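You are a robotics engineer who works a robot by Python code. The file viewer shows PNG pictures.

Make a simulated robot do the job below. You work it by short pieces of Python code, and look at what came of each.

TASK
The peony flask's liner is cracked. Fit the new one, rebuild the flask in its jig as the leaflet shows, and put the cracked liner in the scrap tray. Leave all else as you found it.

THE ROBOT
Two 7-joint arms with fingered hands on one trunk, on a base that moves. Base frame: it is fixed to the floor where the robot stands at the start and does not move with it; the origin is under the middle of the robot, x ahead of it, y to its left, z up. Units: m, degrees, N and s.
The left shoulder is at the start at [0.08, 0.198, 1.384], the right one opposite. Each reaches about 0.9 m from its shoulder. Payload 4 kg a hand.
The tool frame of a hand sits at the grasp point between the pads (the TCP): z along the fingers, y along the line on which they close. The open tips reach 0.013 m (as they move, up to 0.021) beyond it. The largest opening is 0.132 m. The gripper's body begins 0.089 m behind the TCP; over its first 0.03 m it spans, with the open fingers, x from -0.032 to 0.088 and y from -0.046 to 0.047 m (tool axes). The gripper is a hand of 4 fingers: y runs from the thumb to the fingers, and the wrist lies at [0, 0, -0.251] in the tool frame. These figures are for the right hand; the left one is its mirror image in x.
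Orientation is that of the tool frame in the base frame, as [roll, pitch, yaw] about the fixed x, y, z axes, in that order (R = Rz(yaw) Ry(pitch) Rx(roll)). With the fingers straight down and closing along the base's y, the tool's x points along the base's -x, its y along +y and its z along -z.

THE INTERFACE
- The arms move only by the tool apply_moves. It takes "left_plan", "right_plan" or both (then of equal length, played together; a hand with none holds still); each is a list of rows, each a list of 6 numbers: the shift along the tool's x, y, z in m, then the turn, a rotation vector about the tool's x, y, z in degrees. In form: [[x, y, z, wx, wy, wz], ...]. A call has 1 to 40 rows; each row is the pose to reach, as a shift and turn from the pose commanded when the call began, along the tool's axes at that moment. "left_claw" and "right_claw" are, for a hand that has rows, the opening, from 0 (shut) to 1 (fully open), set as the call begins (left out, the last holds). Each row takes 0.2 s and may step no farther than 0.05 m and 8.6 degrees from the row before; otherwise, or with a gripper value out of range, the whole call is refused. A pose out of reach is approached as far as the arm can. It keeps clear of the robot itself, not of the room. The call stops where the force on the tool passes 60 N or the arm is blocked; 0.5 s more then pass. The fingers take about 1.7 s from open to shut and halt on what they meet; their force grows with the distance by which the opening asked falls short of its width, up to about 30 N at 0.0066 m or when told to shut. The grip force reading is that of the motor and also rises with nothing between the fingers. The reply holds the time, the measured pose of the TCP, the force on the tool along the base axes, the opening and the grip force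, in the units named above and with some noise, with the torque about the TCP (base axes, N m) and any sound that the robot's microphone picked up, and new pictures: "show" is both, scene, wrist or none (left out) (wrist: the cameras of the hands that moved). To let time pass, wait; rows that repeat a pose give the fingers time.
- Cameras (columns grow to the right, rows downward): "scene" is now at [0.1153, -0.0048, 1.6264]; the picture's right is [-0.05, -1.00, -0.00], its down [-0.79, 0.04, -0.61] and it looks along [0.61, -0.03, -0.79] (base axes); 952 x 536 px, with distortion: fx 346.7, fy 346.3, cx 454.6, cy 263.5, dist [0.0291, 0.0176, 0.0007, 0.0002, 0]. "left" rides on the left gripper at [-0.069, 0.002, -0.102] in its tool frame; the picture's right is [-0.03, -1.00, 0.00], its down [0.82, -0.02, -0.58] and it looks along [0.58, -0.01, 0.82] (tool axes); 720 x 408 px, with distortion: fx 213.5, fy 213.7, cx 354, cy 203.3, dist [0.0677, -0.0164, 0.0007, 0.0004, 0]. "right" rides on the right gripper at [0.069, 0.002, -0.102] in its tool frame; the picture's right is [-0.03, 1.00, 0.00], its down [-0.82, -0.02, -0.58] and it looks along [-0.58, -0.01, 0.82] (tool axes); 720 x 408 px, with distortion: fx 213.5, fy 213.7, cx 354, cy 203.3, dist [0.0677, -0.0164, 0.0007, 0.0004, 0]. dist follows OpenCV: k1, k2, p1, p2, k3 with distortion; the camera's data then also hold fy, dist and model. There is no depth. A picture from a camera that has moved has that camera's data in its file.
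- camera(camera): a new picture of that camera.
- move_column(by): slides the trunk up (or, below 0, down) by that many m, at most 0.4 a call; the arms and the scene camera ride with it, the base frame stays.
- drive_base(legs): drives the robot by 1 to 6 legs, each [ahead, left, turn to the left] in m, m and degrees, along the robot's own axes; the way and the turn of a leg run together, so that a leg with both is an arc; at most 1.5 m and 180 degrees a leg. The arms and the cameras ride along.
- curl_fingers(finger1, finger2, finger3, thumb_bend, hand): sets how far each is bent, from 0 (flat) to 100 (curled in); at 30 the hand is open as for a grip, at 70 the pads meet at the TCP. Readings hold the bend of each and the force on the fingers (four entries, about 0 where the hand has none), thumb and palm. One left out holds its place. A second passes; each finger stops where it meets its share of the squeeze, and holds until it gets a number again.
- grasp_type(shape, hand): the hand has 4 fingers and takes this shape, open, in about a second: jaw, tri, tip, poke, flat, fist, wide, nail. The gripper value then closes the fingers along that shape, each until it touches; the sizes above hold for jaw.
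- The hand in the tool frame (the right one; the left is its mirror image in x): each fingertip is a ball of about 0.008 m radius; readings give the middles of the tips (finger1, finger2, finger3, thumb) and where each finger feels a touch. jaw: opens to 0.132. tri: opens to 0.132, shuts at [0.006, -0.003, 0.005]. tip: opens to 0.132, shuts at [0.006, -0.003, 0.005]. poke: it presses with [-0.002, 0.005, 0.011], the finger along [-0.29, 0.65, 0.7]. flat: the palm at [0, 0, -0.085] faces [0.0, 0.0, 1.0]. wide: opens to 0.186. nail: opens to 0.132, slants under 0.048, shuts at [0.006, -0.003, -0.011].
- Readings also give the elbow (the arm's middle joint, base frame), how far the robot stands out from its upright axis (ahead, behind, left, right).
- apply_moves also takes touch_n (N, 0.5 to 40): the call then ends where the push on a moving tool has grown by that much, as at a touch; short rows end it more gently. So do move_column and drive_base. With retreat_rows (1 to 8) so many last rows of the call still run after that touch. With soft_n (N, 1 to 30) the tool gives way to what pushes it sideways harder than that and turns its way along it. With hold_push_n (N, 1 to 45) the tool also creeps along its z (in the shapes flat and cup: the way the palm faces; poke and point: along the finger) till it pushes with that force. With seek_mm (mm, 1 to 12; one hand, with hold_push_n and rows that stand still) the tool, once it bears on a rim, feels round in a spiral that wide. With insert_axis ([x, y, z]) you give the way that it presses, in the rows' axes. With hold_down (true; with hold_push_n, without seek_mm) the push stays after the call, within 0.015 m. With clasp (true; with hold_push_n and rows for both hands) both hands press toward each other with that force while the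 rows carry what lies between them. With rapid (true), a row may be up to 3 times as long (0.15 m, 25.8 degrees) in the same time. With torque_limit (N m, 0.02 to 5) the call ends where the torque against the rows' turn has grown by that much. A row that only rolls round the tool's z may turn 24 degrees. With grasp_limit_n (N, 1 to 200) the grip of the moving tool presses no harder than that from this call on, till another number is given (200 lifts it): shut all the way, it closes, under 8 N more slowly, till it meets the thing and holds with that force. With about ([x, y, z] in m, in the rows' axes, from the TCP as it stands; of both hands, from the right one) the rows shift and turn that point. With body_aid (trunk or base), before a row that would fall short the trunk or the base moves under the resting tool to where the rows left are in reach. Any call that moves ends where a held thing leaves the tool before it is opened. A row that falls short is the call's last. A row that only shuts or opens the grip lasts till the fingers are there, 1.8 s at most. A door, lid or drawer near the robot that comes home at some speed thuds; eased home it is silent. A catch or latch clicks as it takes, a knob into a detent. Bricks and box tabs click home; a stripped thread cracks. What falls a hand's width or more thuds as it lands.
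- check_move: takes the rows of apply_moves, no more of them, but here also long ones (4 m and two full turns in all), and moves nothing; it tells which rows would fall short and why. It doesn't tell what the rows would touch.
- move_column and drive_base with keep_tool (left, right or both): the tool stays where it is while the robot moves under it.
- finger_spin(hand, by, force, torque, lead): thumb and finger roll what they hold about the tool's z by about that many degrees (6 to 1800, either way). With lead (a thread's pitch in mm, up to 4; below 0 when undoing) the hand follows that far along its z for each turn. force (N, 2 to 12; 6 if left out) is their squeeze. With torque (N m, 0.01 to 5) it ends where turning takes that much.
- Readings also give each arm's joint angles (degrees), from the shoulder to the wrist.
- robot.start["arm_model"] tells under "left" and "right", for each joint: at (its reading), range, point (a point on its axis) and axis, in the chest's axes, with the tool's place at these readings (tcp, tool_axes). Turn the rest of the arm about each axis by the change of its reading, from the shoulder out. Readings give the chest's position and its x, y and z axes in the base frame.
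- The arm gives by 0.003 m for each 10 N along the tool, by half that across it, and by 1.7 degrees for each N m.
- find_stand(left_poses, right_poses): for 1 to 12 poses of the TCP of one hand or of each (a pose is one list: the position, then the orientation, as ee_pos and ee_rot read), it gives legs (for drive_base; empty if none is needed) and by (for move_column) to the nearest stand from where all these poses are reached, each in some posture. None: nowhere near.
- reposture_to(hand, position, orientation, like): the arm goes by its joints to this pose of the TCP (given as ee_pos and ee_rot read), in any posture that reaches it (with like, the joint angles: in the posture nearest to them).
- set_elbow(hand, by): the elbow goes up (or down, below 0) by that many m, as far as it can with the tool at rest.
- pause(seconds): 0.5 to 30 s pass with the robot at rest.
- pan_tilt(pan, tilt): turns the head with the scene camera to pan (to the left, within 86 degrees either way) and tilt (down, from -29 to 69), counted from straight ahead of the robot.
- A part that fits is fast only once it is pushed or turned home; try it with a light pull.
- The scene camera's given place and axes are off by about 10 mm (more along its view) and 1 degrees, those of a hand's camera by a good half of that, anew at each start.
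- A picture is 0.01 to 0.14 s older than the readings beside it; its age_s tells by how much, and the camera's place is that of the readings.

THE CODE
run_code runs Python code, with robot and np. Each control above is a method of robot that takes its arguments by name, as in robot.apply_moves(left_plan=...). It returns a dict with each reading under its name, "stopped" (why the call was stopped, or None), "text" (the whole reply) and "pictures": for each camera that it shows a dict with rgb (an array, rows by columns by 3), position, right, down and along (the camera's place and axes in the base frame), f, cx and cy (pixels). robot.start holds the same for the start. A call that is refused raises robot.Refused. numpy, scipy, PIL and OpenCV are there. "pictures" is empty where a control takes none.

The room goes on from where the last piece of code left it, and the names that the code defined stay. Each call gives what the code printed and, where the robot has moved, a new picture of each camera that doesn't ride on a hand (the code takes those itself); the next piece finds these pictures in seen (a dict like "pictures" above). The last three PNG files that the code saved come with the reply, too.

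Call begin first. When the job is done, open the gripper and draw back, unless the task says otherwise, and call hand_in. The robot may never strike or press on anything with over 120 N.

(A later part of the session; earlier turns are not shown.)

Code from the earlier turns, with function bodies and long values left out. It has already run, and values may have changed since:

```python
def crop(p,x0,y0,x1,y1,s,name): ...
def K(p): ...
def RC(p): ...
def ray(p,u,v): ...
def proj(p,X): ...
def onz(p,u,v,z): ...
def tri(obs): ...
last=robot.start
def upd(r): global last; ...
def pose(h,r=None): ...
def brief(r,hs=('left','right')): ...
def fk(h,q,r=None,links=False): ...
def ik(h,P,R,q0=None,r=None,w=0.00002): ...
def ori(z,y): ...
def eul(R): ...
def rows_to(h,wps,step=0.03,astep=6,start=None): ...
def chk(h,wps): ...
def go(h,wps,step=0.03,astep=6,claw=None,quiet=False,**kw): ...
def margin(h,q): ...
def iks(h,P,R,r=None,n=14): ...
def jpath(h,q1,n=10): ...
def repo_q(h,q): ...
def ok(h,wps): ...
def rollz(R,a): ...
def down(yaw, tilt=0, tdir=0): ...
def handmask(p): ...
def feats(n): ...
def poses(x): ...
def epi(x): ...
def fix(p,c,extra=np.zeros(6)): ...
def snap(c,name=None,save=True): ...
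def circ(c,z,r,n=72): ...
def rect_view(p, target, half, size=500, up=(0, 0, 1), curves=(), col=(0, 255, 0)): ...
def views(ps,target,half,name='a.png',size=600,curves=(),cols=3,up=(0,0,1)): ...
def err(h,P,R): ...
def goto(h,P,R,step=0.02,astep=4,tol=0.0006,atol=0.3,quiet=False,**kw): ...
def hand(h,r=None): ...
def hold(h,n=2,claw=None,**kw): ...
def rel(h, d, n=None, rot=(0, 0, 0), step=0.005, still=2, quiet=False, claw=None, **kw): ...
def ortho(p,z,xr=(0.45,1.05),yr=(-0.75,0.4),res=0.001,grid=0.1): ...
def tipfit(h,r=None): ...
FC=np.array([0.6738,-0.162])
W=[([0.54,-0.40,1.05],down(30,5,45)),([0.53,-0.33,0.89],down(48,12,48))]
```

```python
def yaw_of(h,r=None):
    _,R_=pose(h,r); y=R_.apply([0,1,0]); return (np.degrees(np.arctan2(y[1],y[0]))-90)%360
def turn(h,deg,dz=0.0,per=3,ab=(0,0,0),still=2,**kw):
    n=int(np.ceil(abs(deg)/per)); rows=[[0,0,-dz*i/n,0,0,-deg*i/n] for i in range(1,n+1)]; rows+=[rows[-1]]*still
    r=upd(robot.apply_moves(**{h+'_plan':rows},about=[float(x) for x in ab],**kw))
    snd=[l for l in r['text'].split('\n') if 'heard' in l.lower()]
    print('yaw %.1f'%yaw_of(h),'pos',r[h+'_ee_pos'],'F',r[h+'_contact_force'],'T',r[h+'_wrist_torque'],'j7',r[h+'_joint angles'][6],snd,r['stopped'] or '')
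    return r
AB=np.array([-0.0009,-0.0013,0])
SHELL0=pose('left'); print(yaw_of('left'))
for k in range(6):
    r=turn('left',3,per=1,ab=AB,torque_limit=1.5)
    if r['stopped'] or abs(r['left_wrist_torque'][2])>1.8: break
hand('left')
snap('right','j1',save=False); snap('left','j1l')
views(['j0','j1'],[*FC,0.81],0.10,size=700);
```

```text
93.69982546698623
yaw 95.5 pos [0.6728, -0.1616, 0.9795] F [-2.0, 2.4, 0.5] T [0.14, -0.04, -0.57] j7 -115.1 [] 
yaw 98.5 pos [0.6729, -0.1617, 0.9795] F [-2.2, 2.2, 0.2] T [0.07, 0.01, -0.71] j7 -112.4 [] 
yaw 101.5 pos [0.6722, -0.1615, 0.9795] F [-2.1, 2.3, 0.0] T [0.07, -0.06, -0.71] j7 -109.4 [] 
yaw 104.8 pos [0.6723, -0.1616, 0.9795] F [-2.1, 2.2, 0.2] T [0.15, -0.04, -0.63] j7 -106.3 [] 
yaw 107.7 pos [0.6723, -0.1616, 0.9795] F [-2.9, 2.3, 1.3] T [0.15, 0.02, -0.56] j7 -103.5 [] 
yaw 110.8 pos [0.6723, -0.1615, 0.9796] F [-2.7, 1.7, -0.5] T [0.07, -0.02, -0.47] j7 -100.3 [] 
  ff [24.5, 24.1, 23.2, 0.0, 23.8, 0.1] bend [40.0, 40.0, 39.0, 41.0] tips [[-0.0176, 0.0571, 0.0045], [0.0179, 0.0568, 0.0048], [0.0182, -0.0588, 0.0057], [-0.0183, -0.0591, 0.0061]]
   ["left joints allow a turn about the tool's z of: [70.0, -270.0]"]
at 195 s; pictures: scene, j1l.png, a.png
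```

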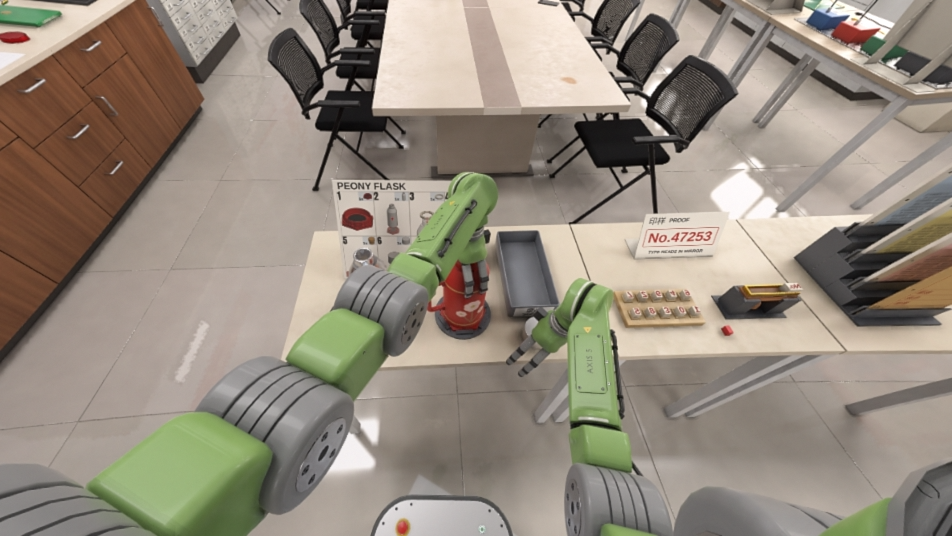

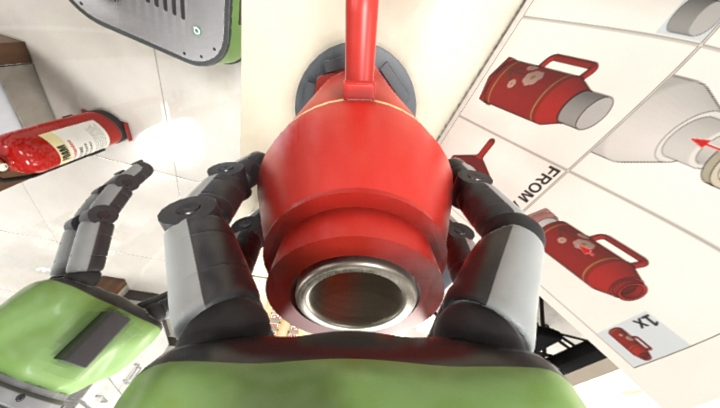

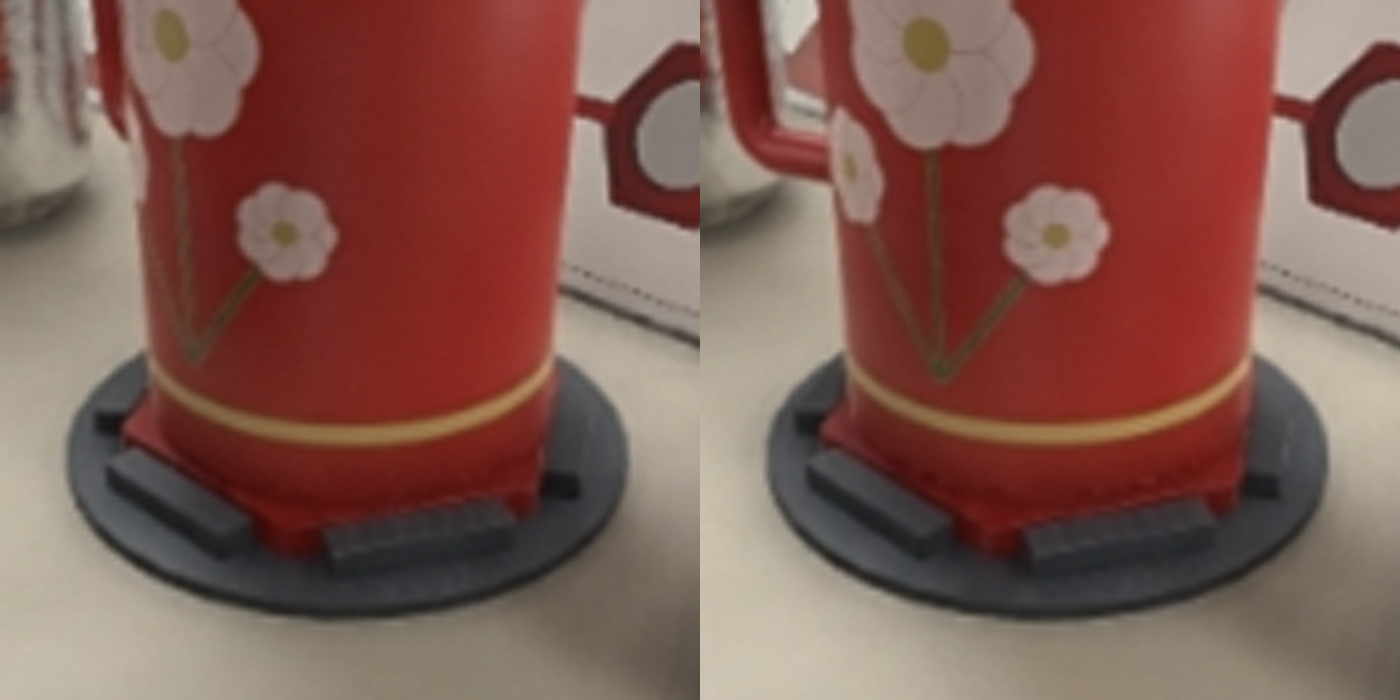

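```python
LOG=[]
def logit(r): LOG.append((yaw_of('left'),r['left_ee_pos'][2],r['left_contact_force'][2],r['left_wrist_torque'][2]))
dz=0
for k in range(8):
    r=turn('left',20,dz=dz,per=4,ab=AB,still=4,torque_limit=1.0); logit(r)
    if r['stopped']: break
    dz=float(np.clip(r['left_contact_force'][2]*0.0002,0,0.002))
hand('left')
snap('right','j2',save=False); snap('left','j2l')
views(['j0','j2'],[*FC,0.81],0.10,size=700);
```

```text
yaw 131.7 pos [0.6725, -0.1617, 0.9799] F [-2.6, 0.9, 0.6] T [0.02, 0.01, -0.05] j7 -79.9 [] 
yaw 151.9 pos [0.6743, -0.1631, 0.981] F [-3.6, 1.8, 2.3] T [0.13, 0.1, -0.1] j7 -60.8 [] 
yaw 171.7 pos [0.6748, -0.1639, 0.9812] F [-2.6, -0.3, 0.6] T [0.11, 0.07, -0.12] j7 -40.8 [] 
yaw 191.7 pos [0.6743, -0.1633, 0.9818] F [-3.2, -0.4, 0.3] T [0.18, 0.12, -0.02] j7 -21.4 [] 
yaw 211.7 pos [0.6746, -0.1628, 0.9819] F [-3.3, -1.4, 2.8] T [0.07, 0.15, -0.07] j7 -2.5 [] 
yaw 231.7 pos [0.6754, -0.1614, 0.9815] F [-2.4, -1.6, 0.8] T [0.05, 0.15, -0.1] j7 17.4 [] 
yaw 251.6 pos [0.675, -0.1618, 0.9811] F [-3.6, -0.5, 4.0] T [0.04, 0.11, -0.06] j7 38.0 [] 
yaw 271.4 pos [0.6752, -0.1613, 0.9813] F [-2.9, -1.7, 3.3] T [-0.04, 0.05, -0.08] j7 58.0 [] 
  ff [23.2, 22.4, 25.7, 0.1, 23.2, 0.1] bend [41.0, 41.0, 39.0, 40.0] tips [[-0.0176, 0.0571, 0.0045], [0.0179, 0.0568, 0.0048], [0.0173, -0.0598, 0.0049], [-0.0192, -0.058, 0.0048]]
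   ["left joints allow a turn about the tool's z of: [230.0, -110.0]"]
at 211 s; pictures: scene, j2l.png, a.png
```

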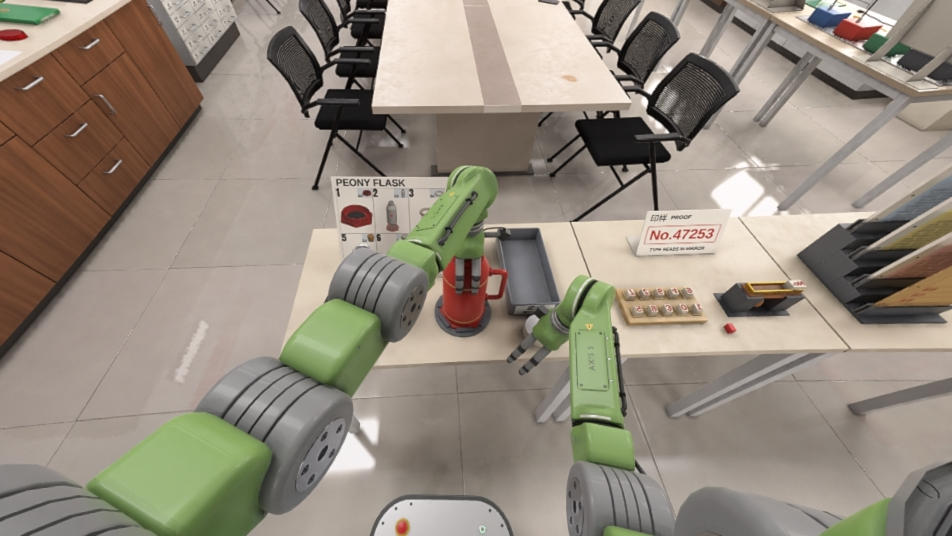

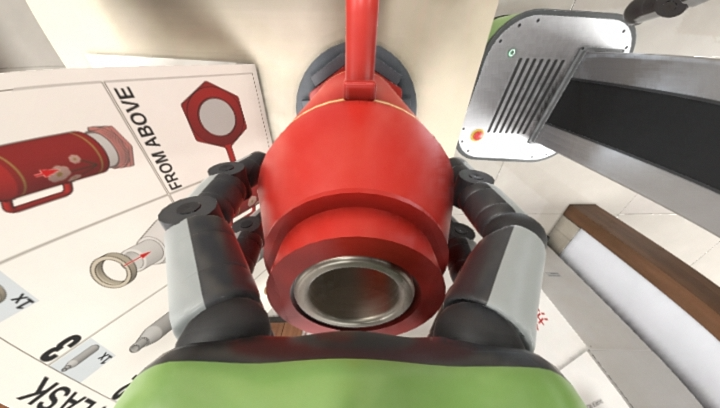

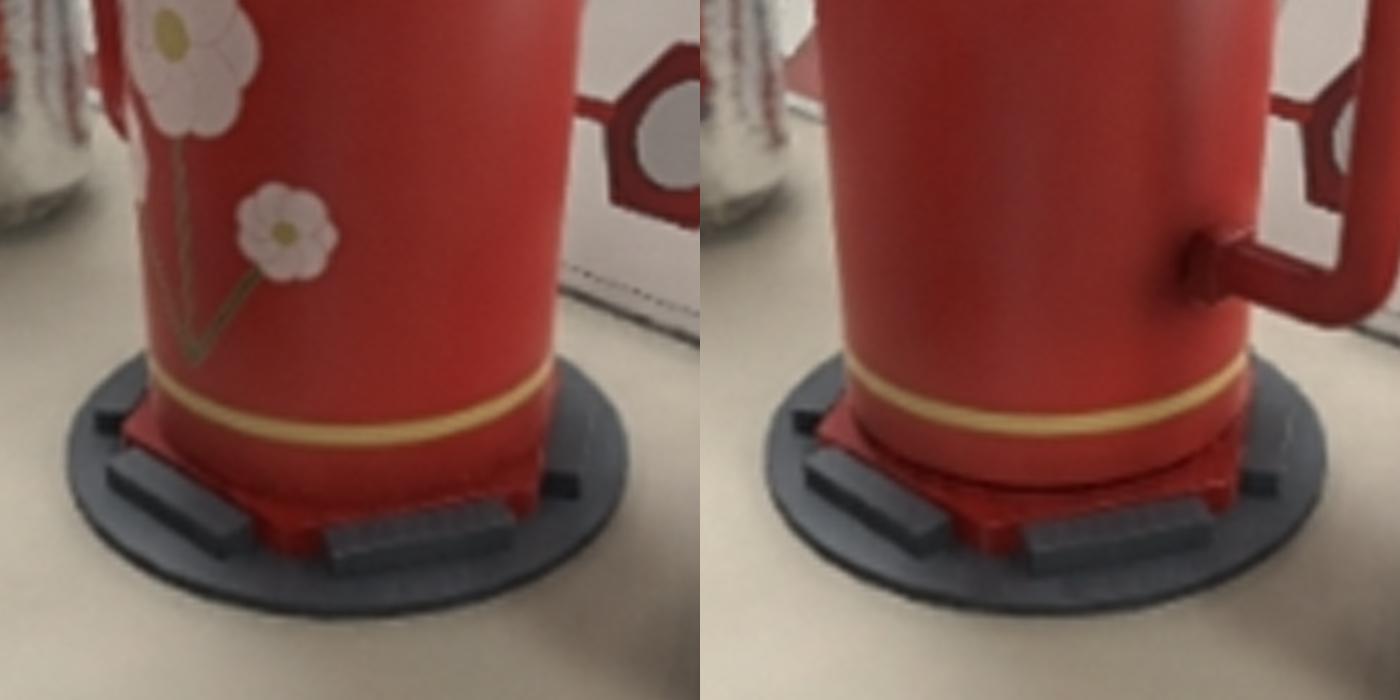

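```python
rel('left',[-0.001,0,0.0008],still=4)
dz=0.0003
for k in range(5):
    r=turn('left',18.5,dz=dz,per=4,ab=AB,still=4,torque_limit=1.0); logit(r)
    if r['stopped']: break
    dz=float(np.clip(r['left_contact_force'][2]*0.0002,0,0.002))
hand('left'); tipfit('left'); print(last['chest position'])
snap('right','j3',save=False); snap('left','j3l')
views(['j0','j3'],[*FC,0.81],0.10,size=700);
```

```text
left pos [0.6737, -0.1625, 0.9816] rot [-179.9, 0.0, 91.3] F [0.6, -2.1, 2.9] T [0.02, -0.04, -0.02] open 0.0993 gf 24.8 q [-23.8, 45.5, 27.8, 13.1, 32.8, -104.2, 58.2]
yaw 289.9 pos [0.6734, -0.161, 0.9814] F [2.3, -3.0, 2.4] T [0.01, 0.05, -0.1] j7 77.5 [] 
yaw 308.9 pos [0.6734, -0.1607, 0.9815] F [1.3, -2.1, 3.8] T [0.04, 0.07, 0.01] j7 96.6 [] 
yaw 327.3 pos [0.6732, -0.1595, 0.9828] F [3.2, -2.4, 3.5] T [0.02, 0.01, -0.12] j7 115.7 [] 
yaw 345.5 pos [0.6734, -0.1599, 0.9828] F [2.7, -0.5, 1.9] T [0.06, 0.03, -0.05] j7 134.3 [] 
yaw 4.1 pos [0.6729, -0.1598, 0.9831] F [3.3, 0.4, 0.7] T [0.03, -0.04, -0.04] j7 152.7 [] 
  ff [24.7, 23.8, 25.0, 0.1, 23.6, 0.1] bend [41.0, 40.0, 39.0, 40.0] tips [[-0.0176, 0.0571, 0.0045], [0.0179, 0.0568, 0.0048], [0.0178, -0.0587, 0.0052], [-0.0184, -0.0588, 0.0051]]
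   ["left joints allow a turn about the tool's z of: [330.0, -20.0]"]
  tip circle (tool) [-0.0004 -0.001   0.0049] r 0.0606 world [ 0.6734 -0.1607  0.9782]
[0.0522, -0.117, 1.4007]
at 224 s; pictures: scene, j3l.png, a.png
```

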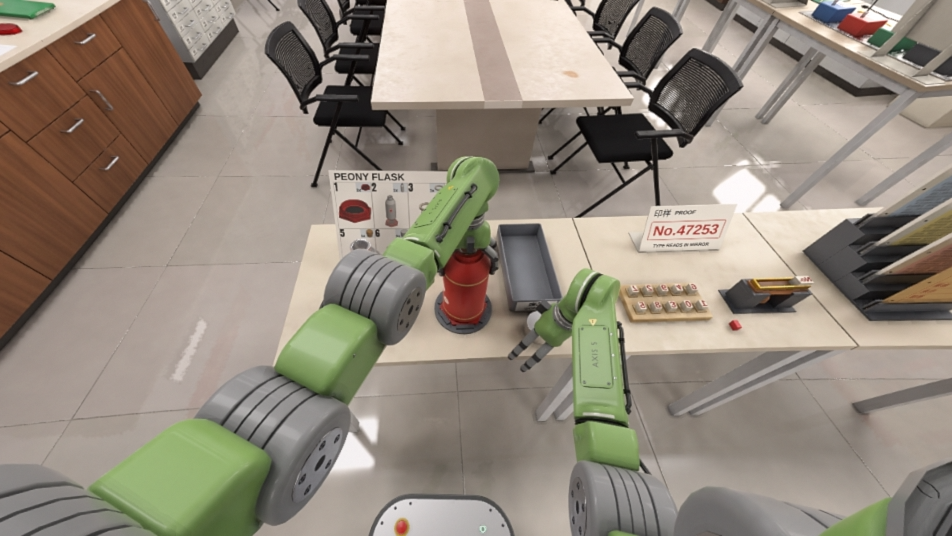

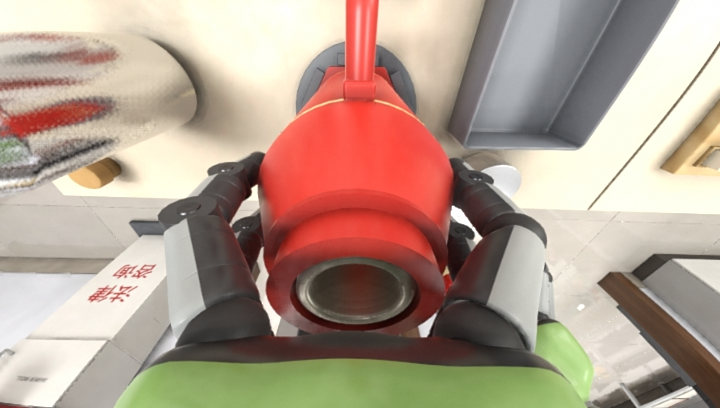

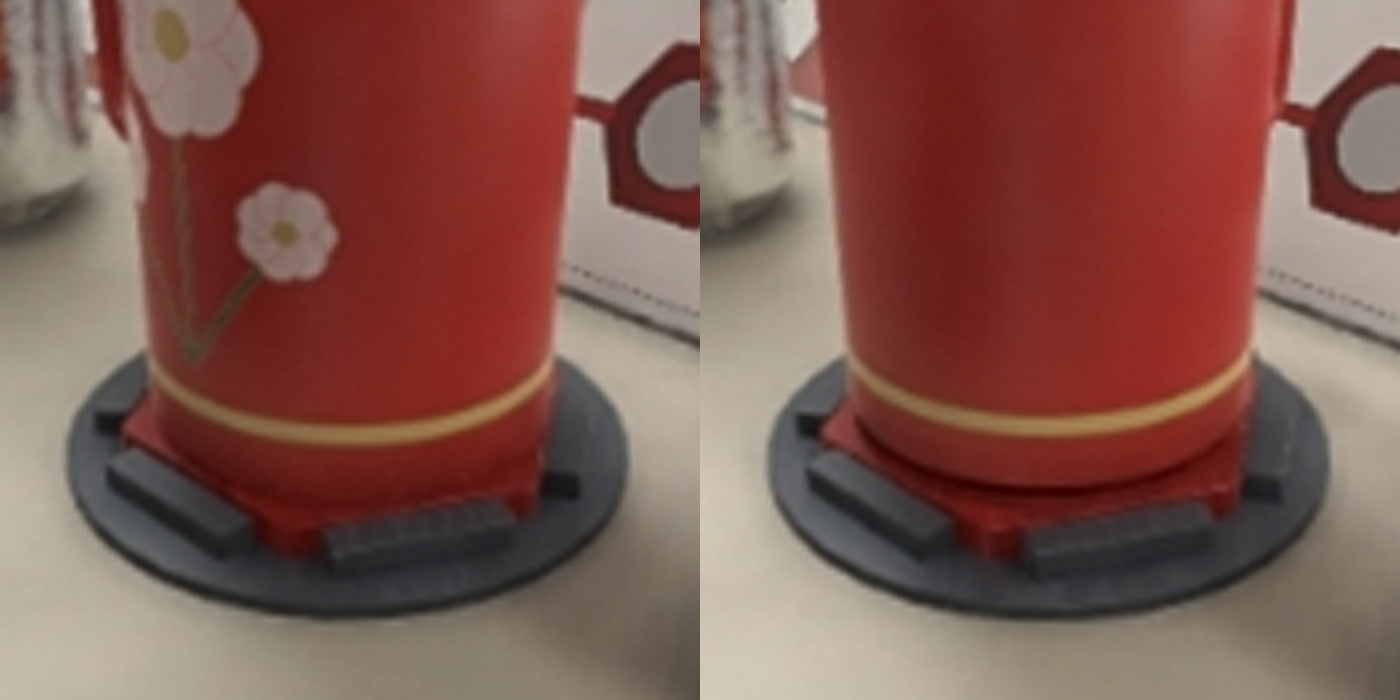

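```python
rel('left',[0.0007,0,0.002],step=0.001,still=5,touch_n=10)
rel('left',[0,0,0.002],step=0.001,still=5,touch_n=10)
snap('right','j4',save=False)
views(['j3','j4'],[*FC,0.81],0.10,size=700);
```

```text
left pos [0.6738, -0.16, 0.9824] rot [180.0, -0.1, -175.8] F [1.2, 0.4, -4.9] T [0.04, 0.0, -0.07] open 0.0994 gf 25.0 q [-23.8, 42.9, 34.3, 12.2, 34.8, -108.5, 152.9]
left pos [0.6734, -0.1605, 0.9829] rot [-179.9, -0.2, -175.8] F [0.7, -1.2, -7.4] T [-0.02, 0.0, 0.04] open 0.0994 gf 25.1 q [-23.7, 42.8, 34.6, 12.1, 35.0, -108.6, 152.9]
at 228 s; pictures: scene, a.png
```

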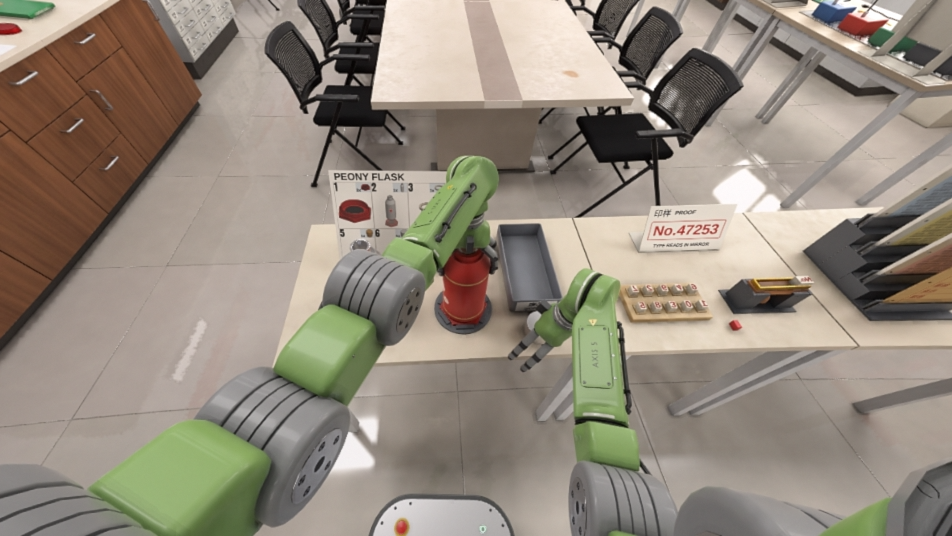

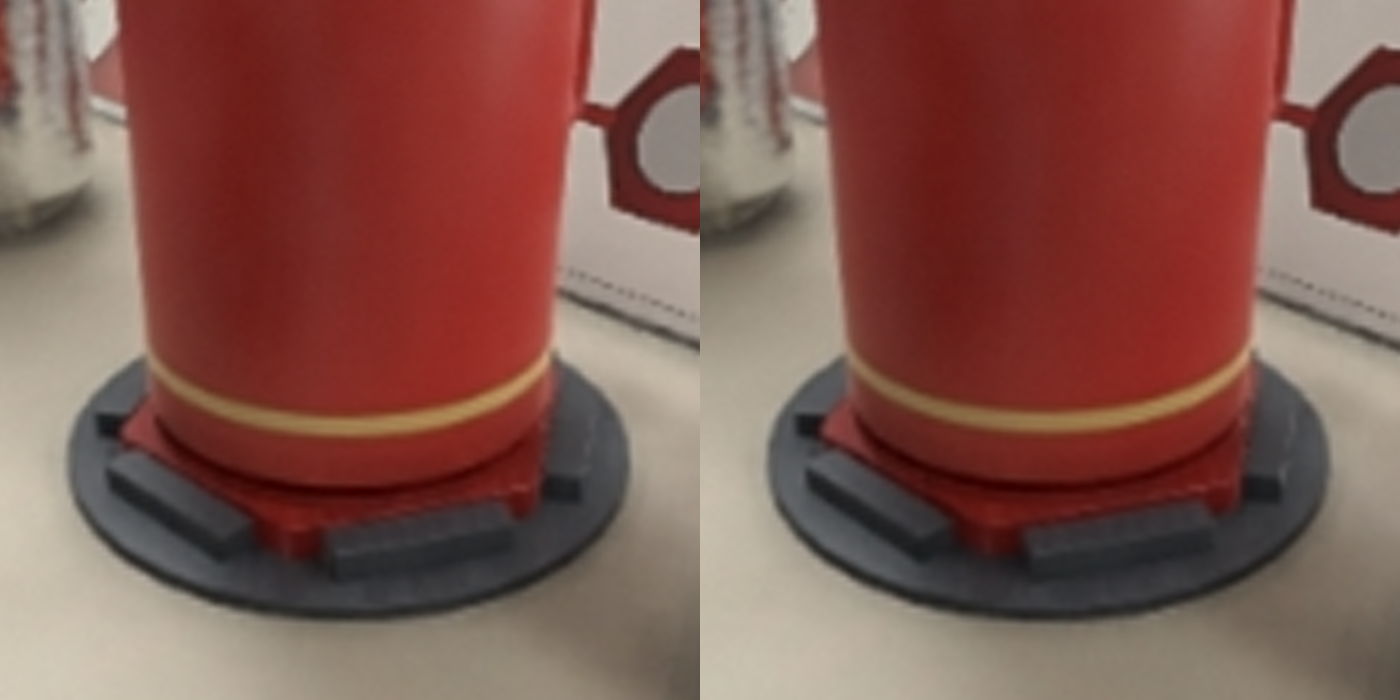

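```python
def regrip(yaw_from,yaw_to,z,force=25):
    hold('left',5,claw=1.0)
    rel('left',[0,0,0.03],step=0.01,quiet=True)
    d=yaw_to-yaw_from
    n=int(np.ceil(abs(d)/8)); r=upd(robot.apply_moves(left_plan=[[0,0,0,0,0,-d*i/n] for i in range(1,n+1)]))
    assert not r['stopped'],r['stopped']
    goto('left',[*FC,z+0.025],down(yaw_to),quiet=True)
    r=goto('left',[*FC,z],down(yaw_to),step=0.005,touch_n=3)
    assert not r['stopped']
    hold('left',8,claw=0,grasp_limit_n=force); c=tipfit('left'); c[2]=0; return c
FC=np.array([0.6742,-0.1612])
rel('left',[0,0,-0.0035],step=0.001,still=3)
AB=regrip(364,184,0.983)
dz=0.0002
for k in range(5):
    r=turn('left',18,dz=dz,per=4,ab=AB,still=4,torque_limit=1.0); logit(r)
    if r['stopped']: break
    dz=float(np.clip(0.00025+(r['left_contact_force'][2]+1)*0.0002,0,0.002))
snap('right','j5',save=False); snap('left','j5l')
views(['j0','j5'],[*FC,0.81],0.10,size=700);
```

```text
left pos [0.6735, -0.1596, 0.9823] rot [180.0, -0.2, -175.8] F [0.9, -0.5, -3.7] T [0.0, 0.03, -0.02] open 0.0994 gf 25.1 q [-23.8, 43.2, 33.9, 12.0, 34.7, -108.3, 152.8]
left pos [0.6727, -0.1613, 0.9854] rot [-180.0, -0.1, -175.7] F [-0.5, 0.8, -0.9] T [-0.03, 0.0, 0.01] open 0.1319 gf 0.0 q [-23.8, 42.9, 34.8, 12.0, 35.0, -108.8, 153.1]
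  ff [0.0, 0.0, 0.1, 0.0, 0.0, 0.0] bend [30.0, 30.0, 30.0, 30.0] tips [[-0.018, 0.0733, 0.0052], [0.0181, 0.0731, 0.0046], [0.0178, -0.074, 0.0055], [-0.0178, -0.075, 0.0051]]
   ["left joints allow a turn about the tool's z of: [330.0, -20.0]"]
left pos [0.6759, -0.1615, 0.983] rot [179.7, 0.4, 4.2] F [0.2, 0.4, -0.1] T [-0.02, -0.01, 0.0] open 0.1319 gf 0.1 q [-23.6, 45.9, 18.8, 30.3, 39.5, -116.8, -22.9]
left pos [0.6759, -0.1619, 0.9832] rot [179.7, 0.4, 4.2] F [-0.4, -0.9, 0.3] T [0.02, 0.01, -0.02] open 0.1014 gf 25.2 q [-23.6, 45.8, 18.8, 30.3, 39.5, -116.8, -23.0]
  ff [23.2, 22.3, 20.8, 0.1, 23.4, 0.1] bend [39.0, 40.0, 40.0, 41.0] tips [[-0.0176, 0.0581, 0.0068], [0.0185, 0.0574, 0.006], [0.0181, -0.058, 0.0068], [-0.0193, -0.0577, 0.0059]]
   ["left joints allow a turn about the tool's z of: [150.0, -200.0]"]
  tip circle (tool) [-0.0004 -0.0001  0.0064] r 0.0607 world [ 0.6755 -0.1618  0.9768]
yaw 201.8 pos [0.6761, -0.1619, 0.9835] F [-1.4, 1.9, 1.1] T [0.04, 0.0, -0.05] j7 -6.0 [] 
yaw 219.9 pos [0.676, -0.1623, 0.9825] F [-1.0, 1.8, 0.3] T [0.0, 0.03, -0.05] j7 11.6 [] 
yaw 238.0 pos [0.6759, -0.1627, 0.983] F [-1.1, 1.2, -0.3] T [-0.01, 0.07, -0.06] j7 29.0 [] 
yaw 255.9 pos [0.6744, -0.1603, 0.9832] F [-2.0, 1.4, 0.5] T [0.0, -0.09, -0.03] j7 46.1 [] 
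yaw 274.1 pos [0.6749, -0.1601, 0.9837] F [-3.2, 0.9, 0.0] T [-0.02, 0.12, -0.08] j7 63.4 []
at 255 s; pictures: scene, j5l.png, a.png
```

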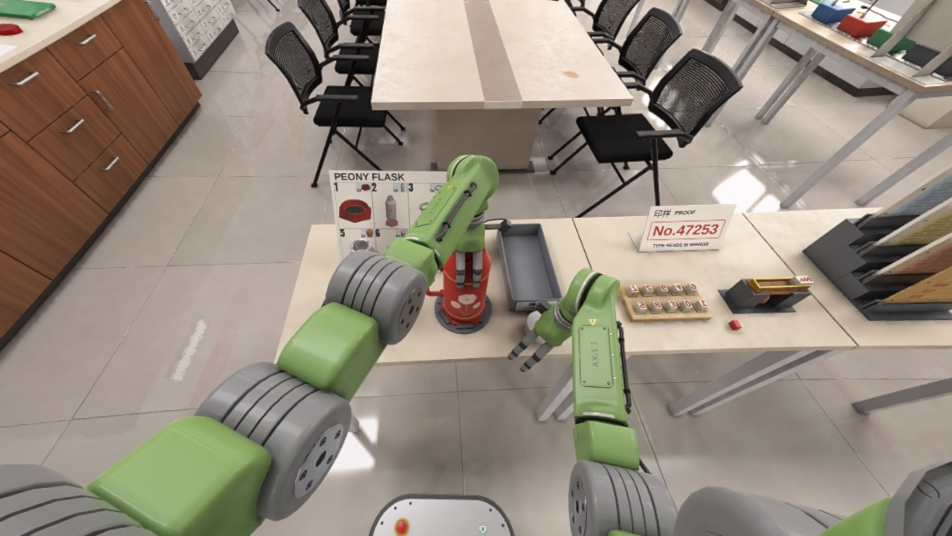

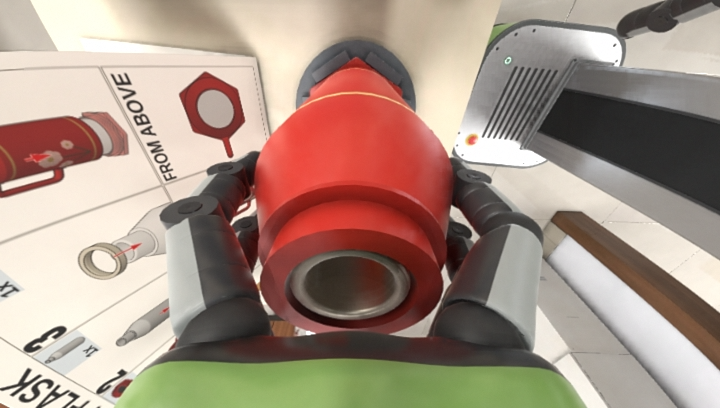

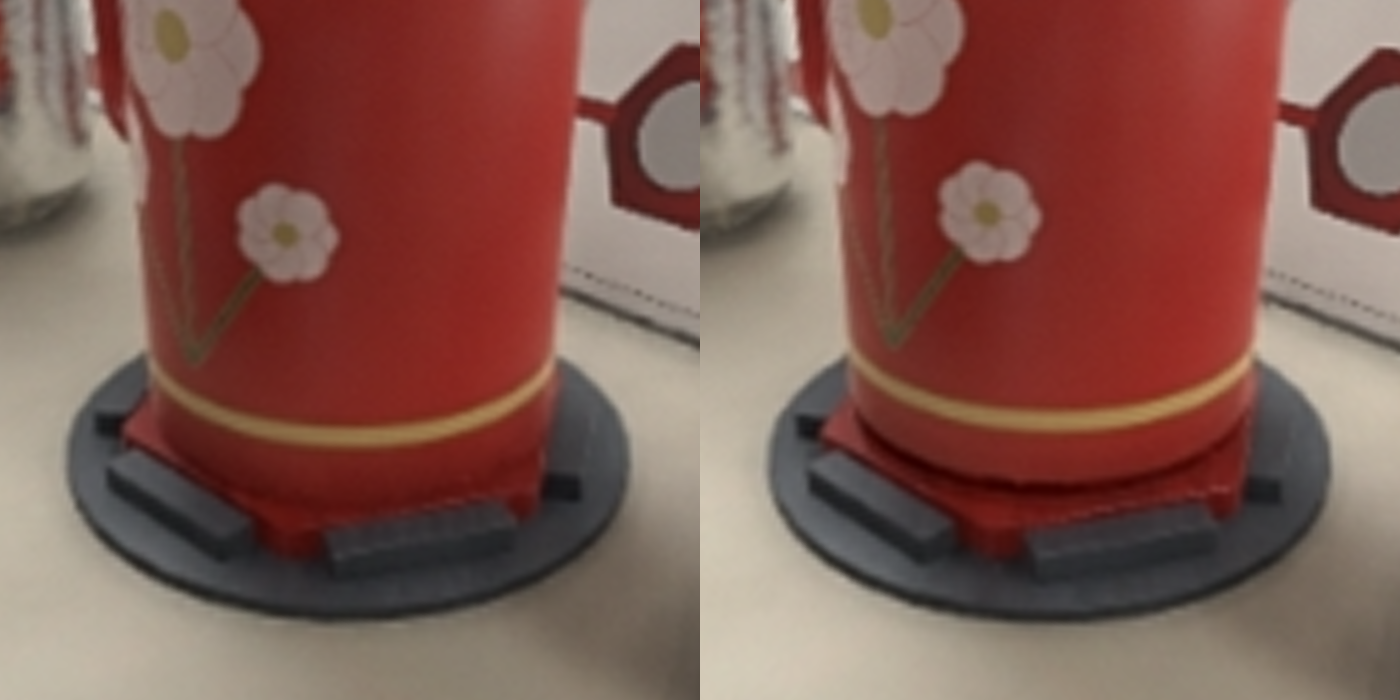

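```python
rel('left',[-0.0008,0,0.0015],step=0.001,still=5)
for k in range(5):
    F=last['left_contact_force'][2]
    dz=float(np.clip(0.00025+(F+4.5)*0.00025,-0.001,0.0015))
    r=turn('left',18,dz=dz,per=4,ab=AB,still=5,torque_limit=1.0); logit(r)
    if r['stopped']: break
snap('right','j6',save=False); snap('left','j6l')
views(['j0','j6'],[*FC,0.81],0.10,size=700);
```

```text
left pos [0.6752, -0.1619, 0.9839] rot [-179.8, 0.0, 94.1] F [-2.0, 0.2, -2.3] T [0.02, 0.1, -0.09] open 0.1014 gf 25.0 q [-23.7, 44.5, 30.2, 15.7, 35.7, -110.0, 63.5]
yaw 292.1 pos [0.6741, -0.1612, 0.9846] F [-1.4, 1.9, -3.3] T [0.04, -0.05, -0.03] j7 80.7 [] 
yaw 310.1 pos [0.674, -0.1607, 0.985] F [-0.7, 0.4, -6.0] T [0.0, 0.09, 0.03] j7 97.7 [] 
yaw 327.9 pos [0.674, -0.1608, 0.9846] F [-0.8, 0.3, -7.0] T [0.04, 0.04, -0.04] j7 114.7 [] 
yaw 346.1 pos [0.674, -0.1626, 0.9851] F [-0.2, 1.0, -7.8] T [0.09, 0.04, -0.02] j7 132.0 [] 
yaw 3.9 pos [0.6747, -0.1613, 0.9858] F [-1.4, -1.1, -1.9] T [0.09, 0.04, -0.05] j7 149.6 []
at 270 s; pictures: scene, j6l.png, a.png
```

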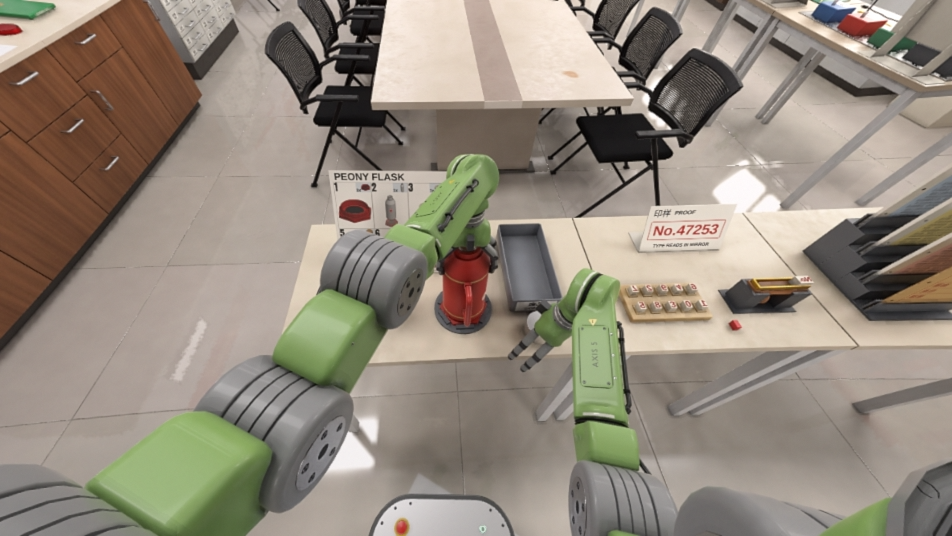

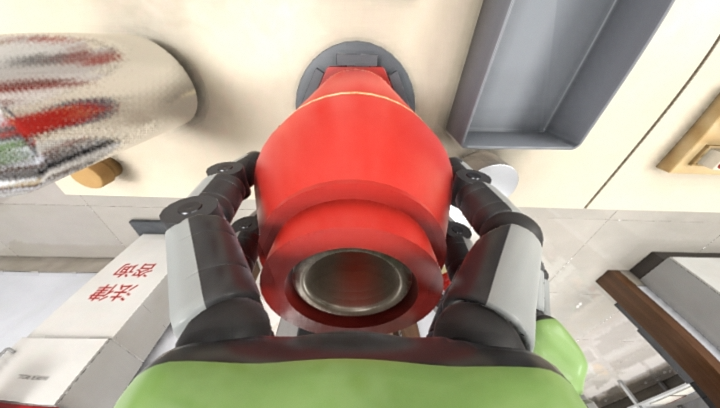

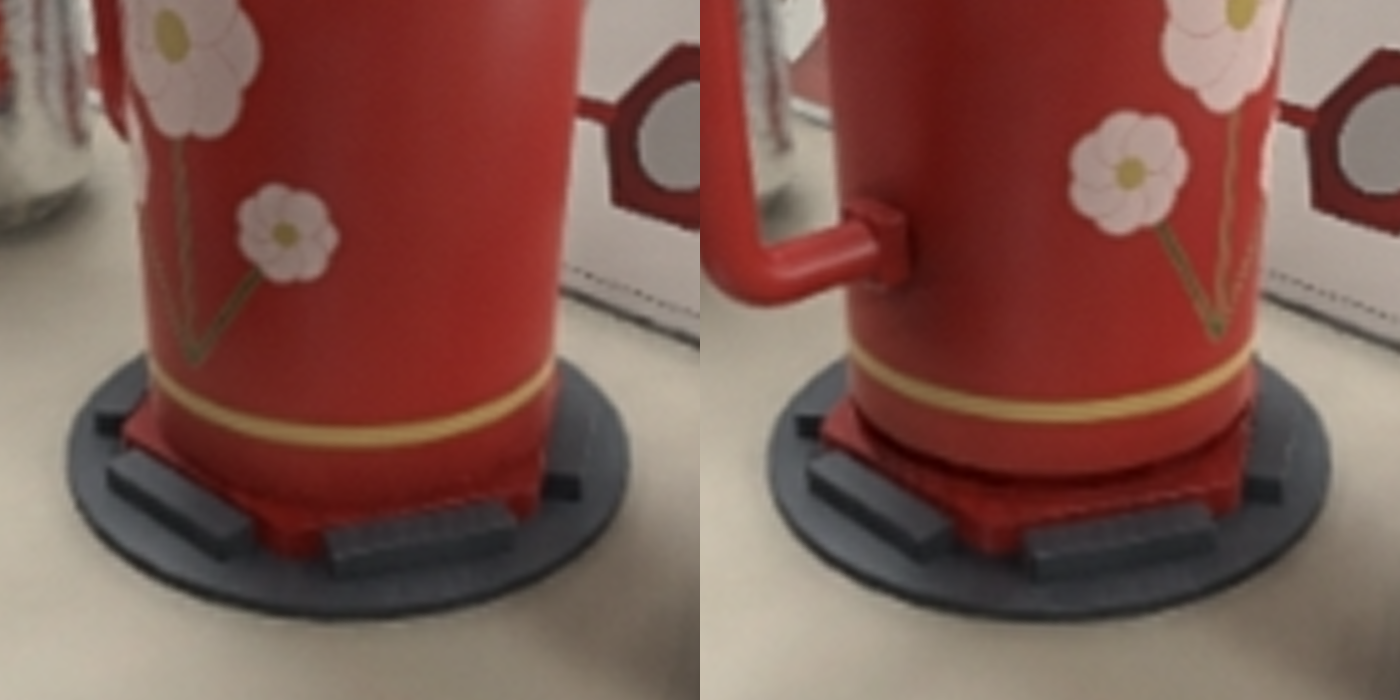

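```python
for k in range(3):
    r=rel('left',[0,0,0.002],step=0.001,still=5,touch_n=10)
    if r['left_contact_force'][2]<-6: break
snap('right','j7',save=False)
views(['j6','j7'],[*FC,0.81],0.10,size=700);
```

```text
left pos [0.6745, -0.1595, 0.9859] rot [-179.8, -0.4, -176.1] F [-0.7, -0.6, -5.9] T [0.06, 0.03, -0.01] open 0.1016 gf 25.2 q [-23.6, 46.5, 37.2, 1.0, 32.2, -102.4, 149.7]
left pos [0.6771, -0.1595, 0.9871] rot [-179.8, -0.5, -176.1] F [-0.2, -1.1, -7.4] T [0.01, 0.11, -0.03] open 0.1016 gf 25.4 q [-23.5, 47.2, 36.6, 1.0, 32.3, -102.6, 149.7]
at 274 s; pictures: scene, a.png
```

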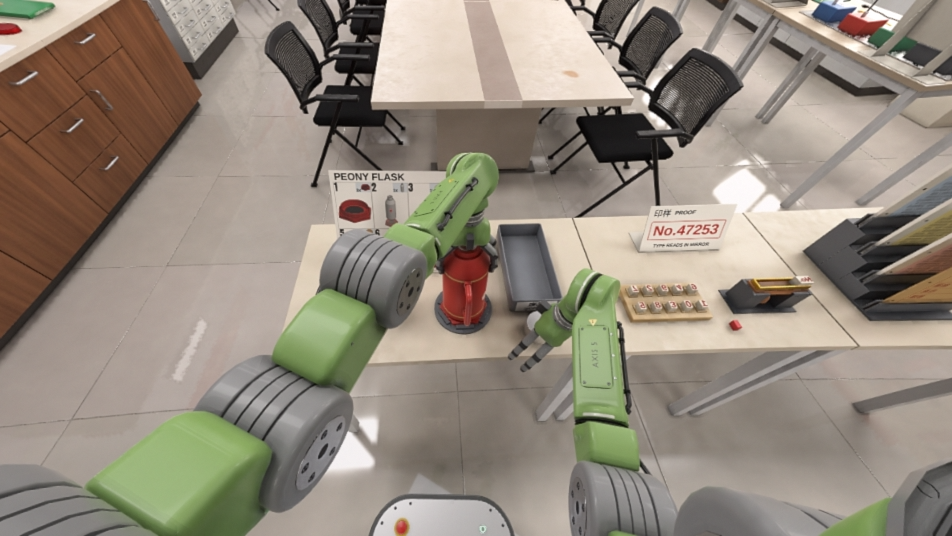

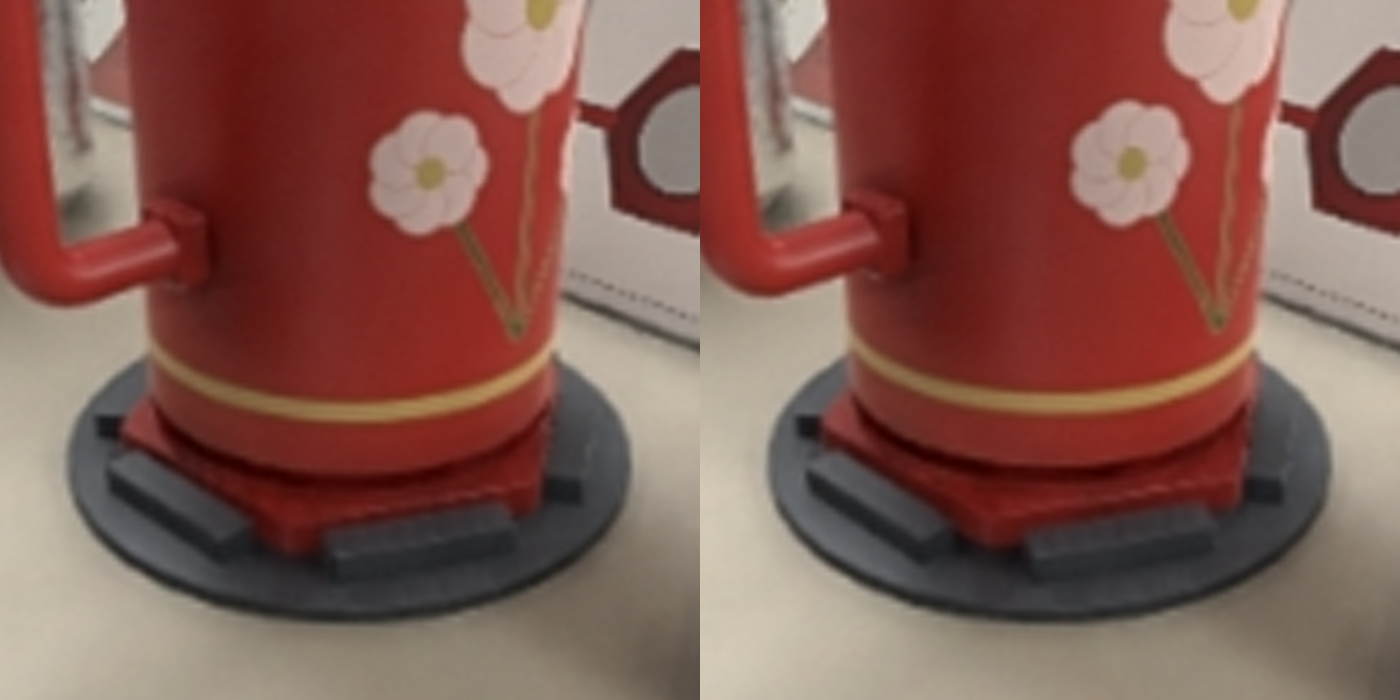

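```python
rel('left',[0,0,-0.004],step=0.001,still=4)
if last['left_contact_force'][2]<-1.5: rel('left',[0,0,-0.001],step=0.001,still=4)
AB=regrip(364,184,0.985)
snap('right','j8',save=False)
rel('left',[0,0,0.001],step=0.001,still=5)
for k in range(5):
    F=last['left_contact_force'][2]
    dz=float(np.clip(0.00025+(F+4.0)*0.00018,-0.001,0.001))
    r=turn('left',18,dz=dz,per=4,ab=AB,still=5,torque_limit=1.0); logit(r)
    if r['stopped']: break
snap('right','j9',save=False); snap('left','j9l')
views(['j8','j9'],[*FC,0.81],0.10,size=700);
```

```text
left pos [0.6745, -0.1617, 0.9863] rot [180.0, -0.4, -176.1] F [-1.9, 0.2, -2.5] T [0.19, 0.02, -0.07] open 0.1016 gf 25.3 q [-23.8, 47.2, 36.2, 1.1, 32.0, -102.2, 149.8]
left pos [0.6744, -0.1618, 0.9861] rot [180.0, -0.4, -176.1] F [-2.8, 0.1, -1.0] T [0.18, 0.06, -0.08] open 0.1016 gf 25.1 q [-23.8, 47.4, 35.9, 1.2, 31.9, -102.1, 149.7]
left pos [0.6742, -0.1612, 0.9861] rot [-179.7, -0.4, -175.9] F [0.2, -0.5, 0.1] T [-0.02, -0.01, -0.02] open 0.1314 gf 0.1 q [-23.6, 46.7, 36.7, 1.2, 32.1, -102.0, 149.6]
  ff [0.0, 0.1, 0.1, 0.0, 0.0, 0.0] bend [30.0, 30.0, 30.0, 30.0] tips [[-0.0178, 0.0741, 0.0054], [0.0184, 0.0739, 0.0047], [0.0182, -0.074, 0.0046], [-0.0177, -0.074, 0.0048]]
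   ["left joints allow a turn about the tool's z of: [330.0, -20.0]"]
left pos [0.6728, -0.1614, 0.9855] rot [-179.9, -0.1, 3.9] F [0.0, 0.6, 0.5] T [0.02, -0.01, 0.01] open 0.1314 gf 0.1 q [-24.0, 43.7, 24.8, 25.9, 38.4, -115.6, -23.5]
left pos [0.6726, -0.1611, 0.985] rot [-179.8, 0.0, 3.8] F [-0.1, 0.8, 0.3] T [0.02, 0.04, -0.02] open 0.1012 gf 25.2 q [-24.0, 43.8, 24.6, 25.8, 38.3, -115.6, -23.6]
  ff [21.8, 22.0, 21.8, 0.0, 21.7, 0.0] bend [40.0, 40.0, 40.0, 41.0] tips [[-0.0178, 0.0579, 0.0065], [0.0182, 0.0584, 0.0065], [0.0178, -0.0577, 0.0062], [-0.0195, -0.0586, 0.0063]]
   ["left joints allow a turn about the tool's z of: [150.0, -200.0]"]
  tip circle (tool) [-0.0007 -0.0001  0.0064] r 0.061 world [ 0.6719 -0.161   0.9786]
left pos [0.6726, -0.1611, 0.985] rot [-179.8, 0.0, 3.8] F [0.9, 0.4, 0.6] T [0.02, 0.07, -0.03] open 0.1012 gf 25.3 q [-24.0, 43.8, 24.6, 25.8, 38.3, -115.6, -23.6]
yaw 201.9 pos [0.6723, -0.1612, 0.9854] F [1.0, -0.3, -2.7] T [0.11, 0.07, -0.03] j7 -6.2 [] 
yaw 220.0 pos [0.6729, -0.1611, 0.9857] F [-1.7, 0.4, -6.2] T [0.18, 0.17, -0.02] j7 11.0 [] 
yaw 237.7 pos [0.6727, -0.1614, 0.9857] F [-0.8, -0.2, -3.6] T [0.01, 0.03, -0.05] j7 27.9 [] 
yaw 255.6 pos [0.6723, -0.1614, 0.986] F [1.2, -1.1, -3.7] T [-0.01, 0.03, -0.07] j7 45.2 [] 
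yaw 274.0 pos [0.6723, -0.1617, 0.9859] F [0.5, -0.3, -2.3] T [-0.03, 0.16, -0.04] j7 62.4 []
at 307 s; pictures: scene, j9l.png, a.png
```

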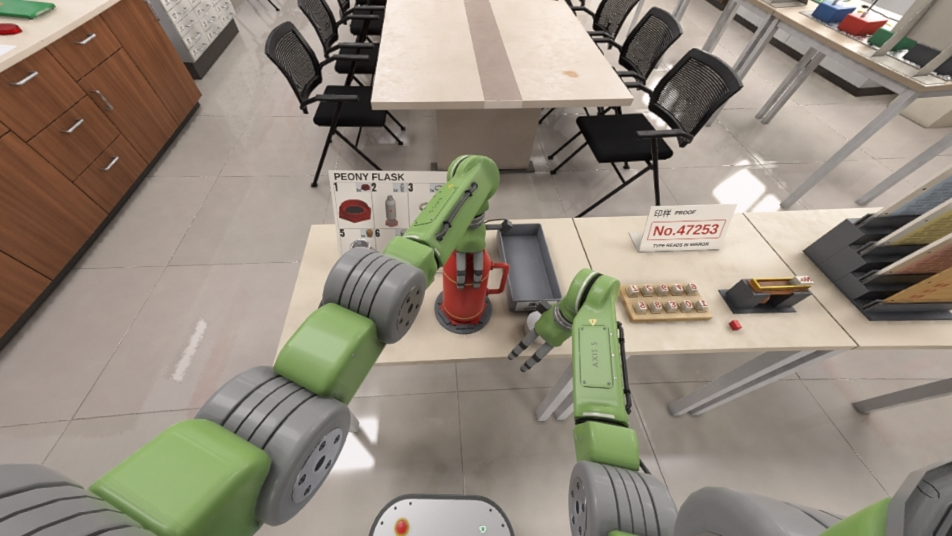

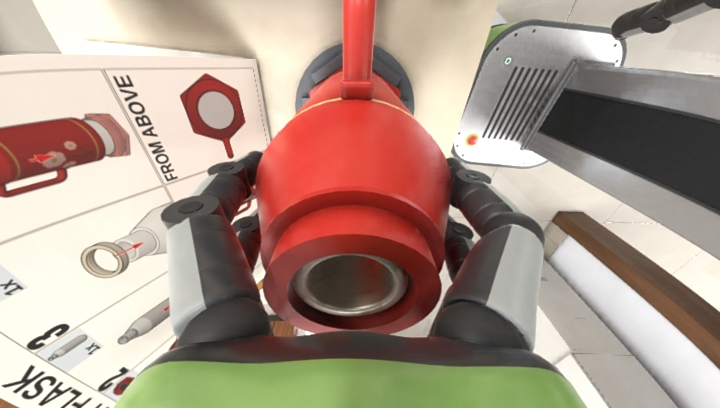

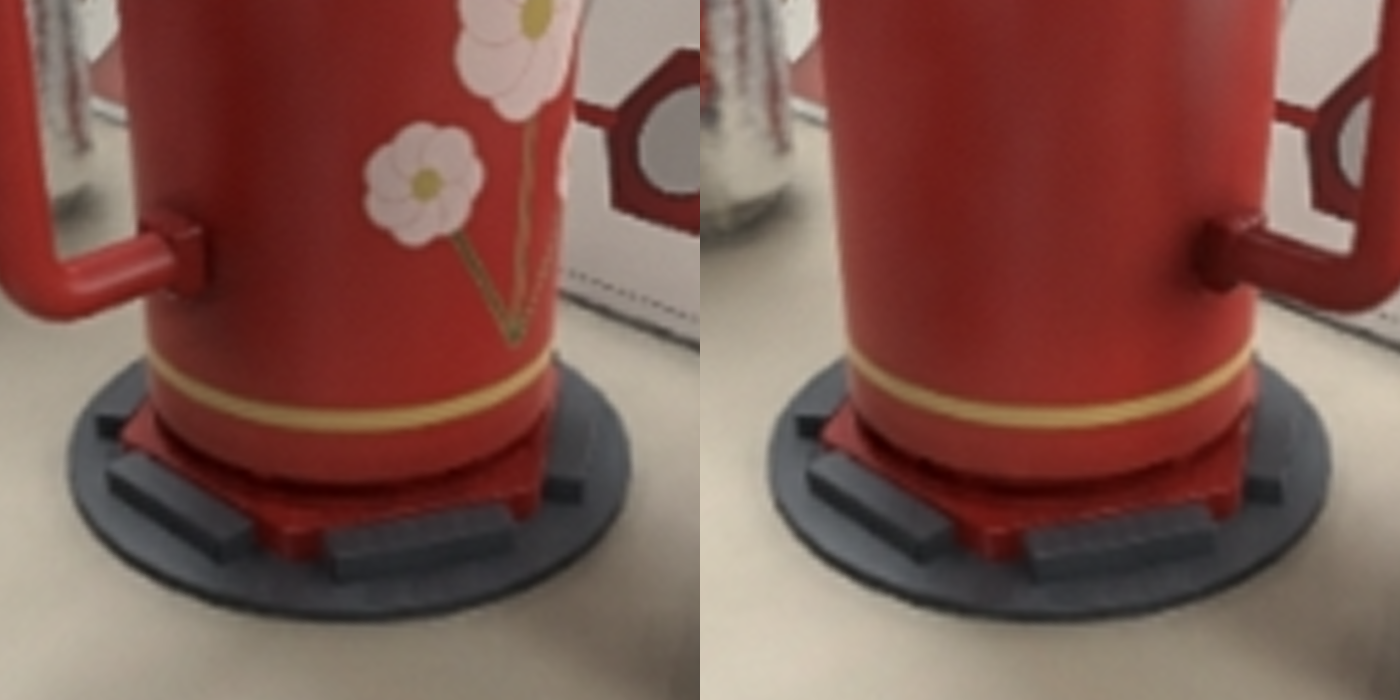

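```python
for k in range(3):
    r=rel('left',[0,0,0.0015],step=0.001,still=5,touch_n=10)
    if r['left_contact_force'][2]<-6: break
snap('right','j10',save=False)
views(['j9','j10'],[*FC,0.81],0.10,size=700);
```

```text
left pos [0.6728, -0.1616, 0.9863] rot [-179.9, 0.2, 94.0] F [-1.3, 0.4, -7.7] T [-0.02, 0.15, -0.02] open 0.1012 gf 24.7 q [-23.8, 43.3, 35.3, 10.4, 34.7, -107.9, 62.4]
at 309 s; pictures: scene, a.png
```

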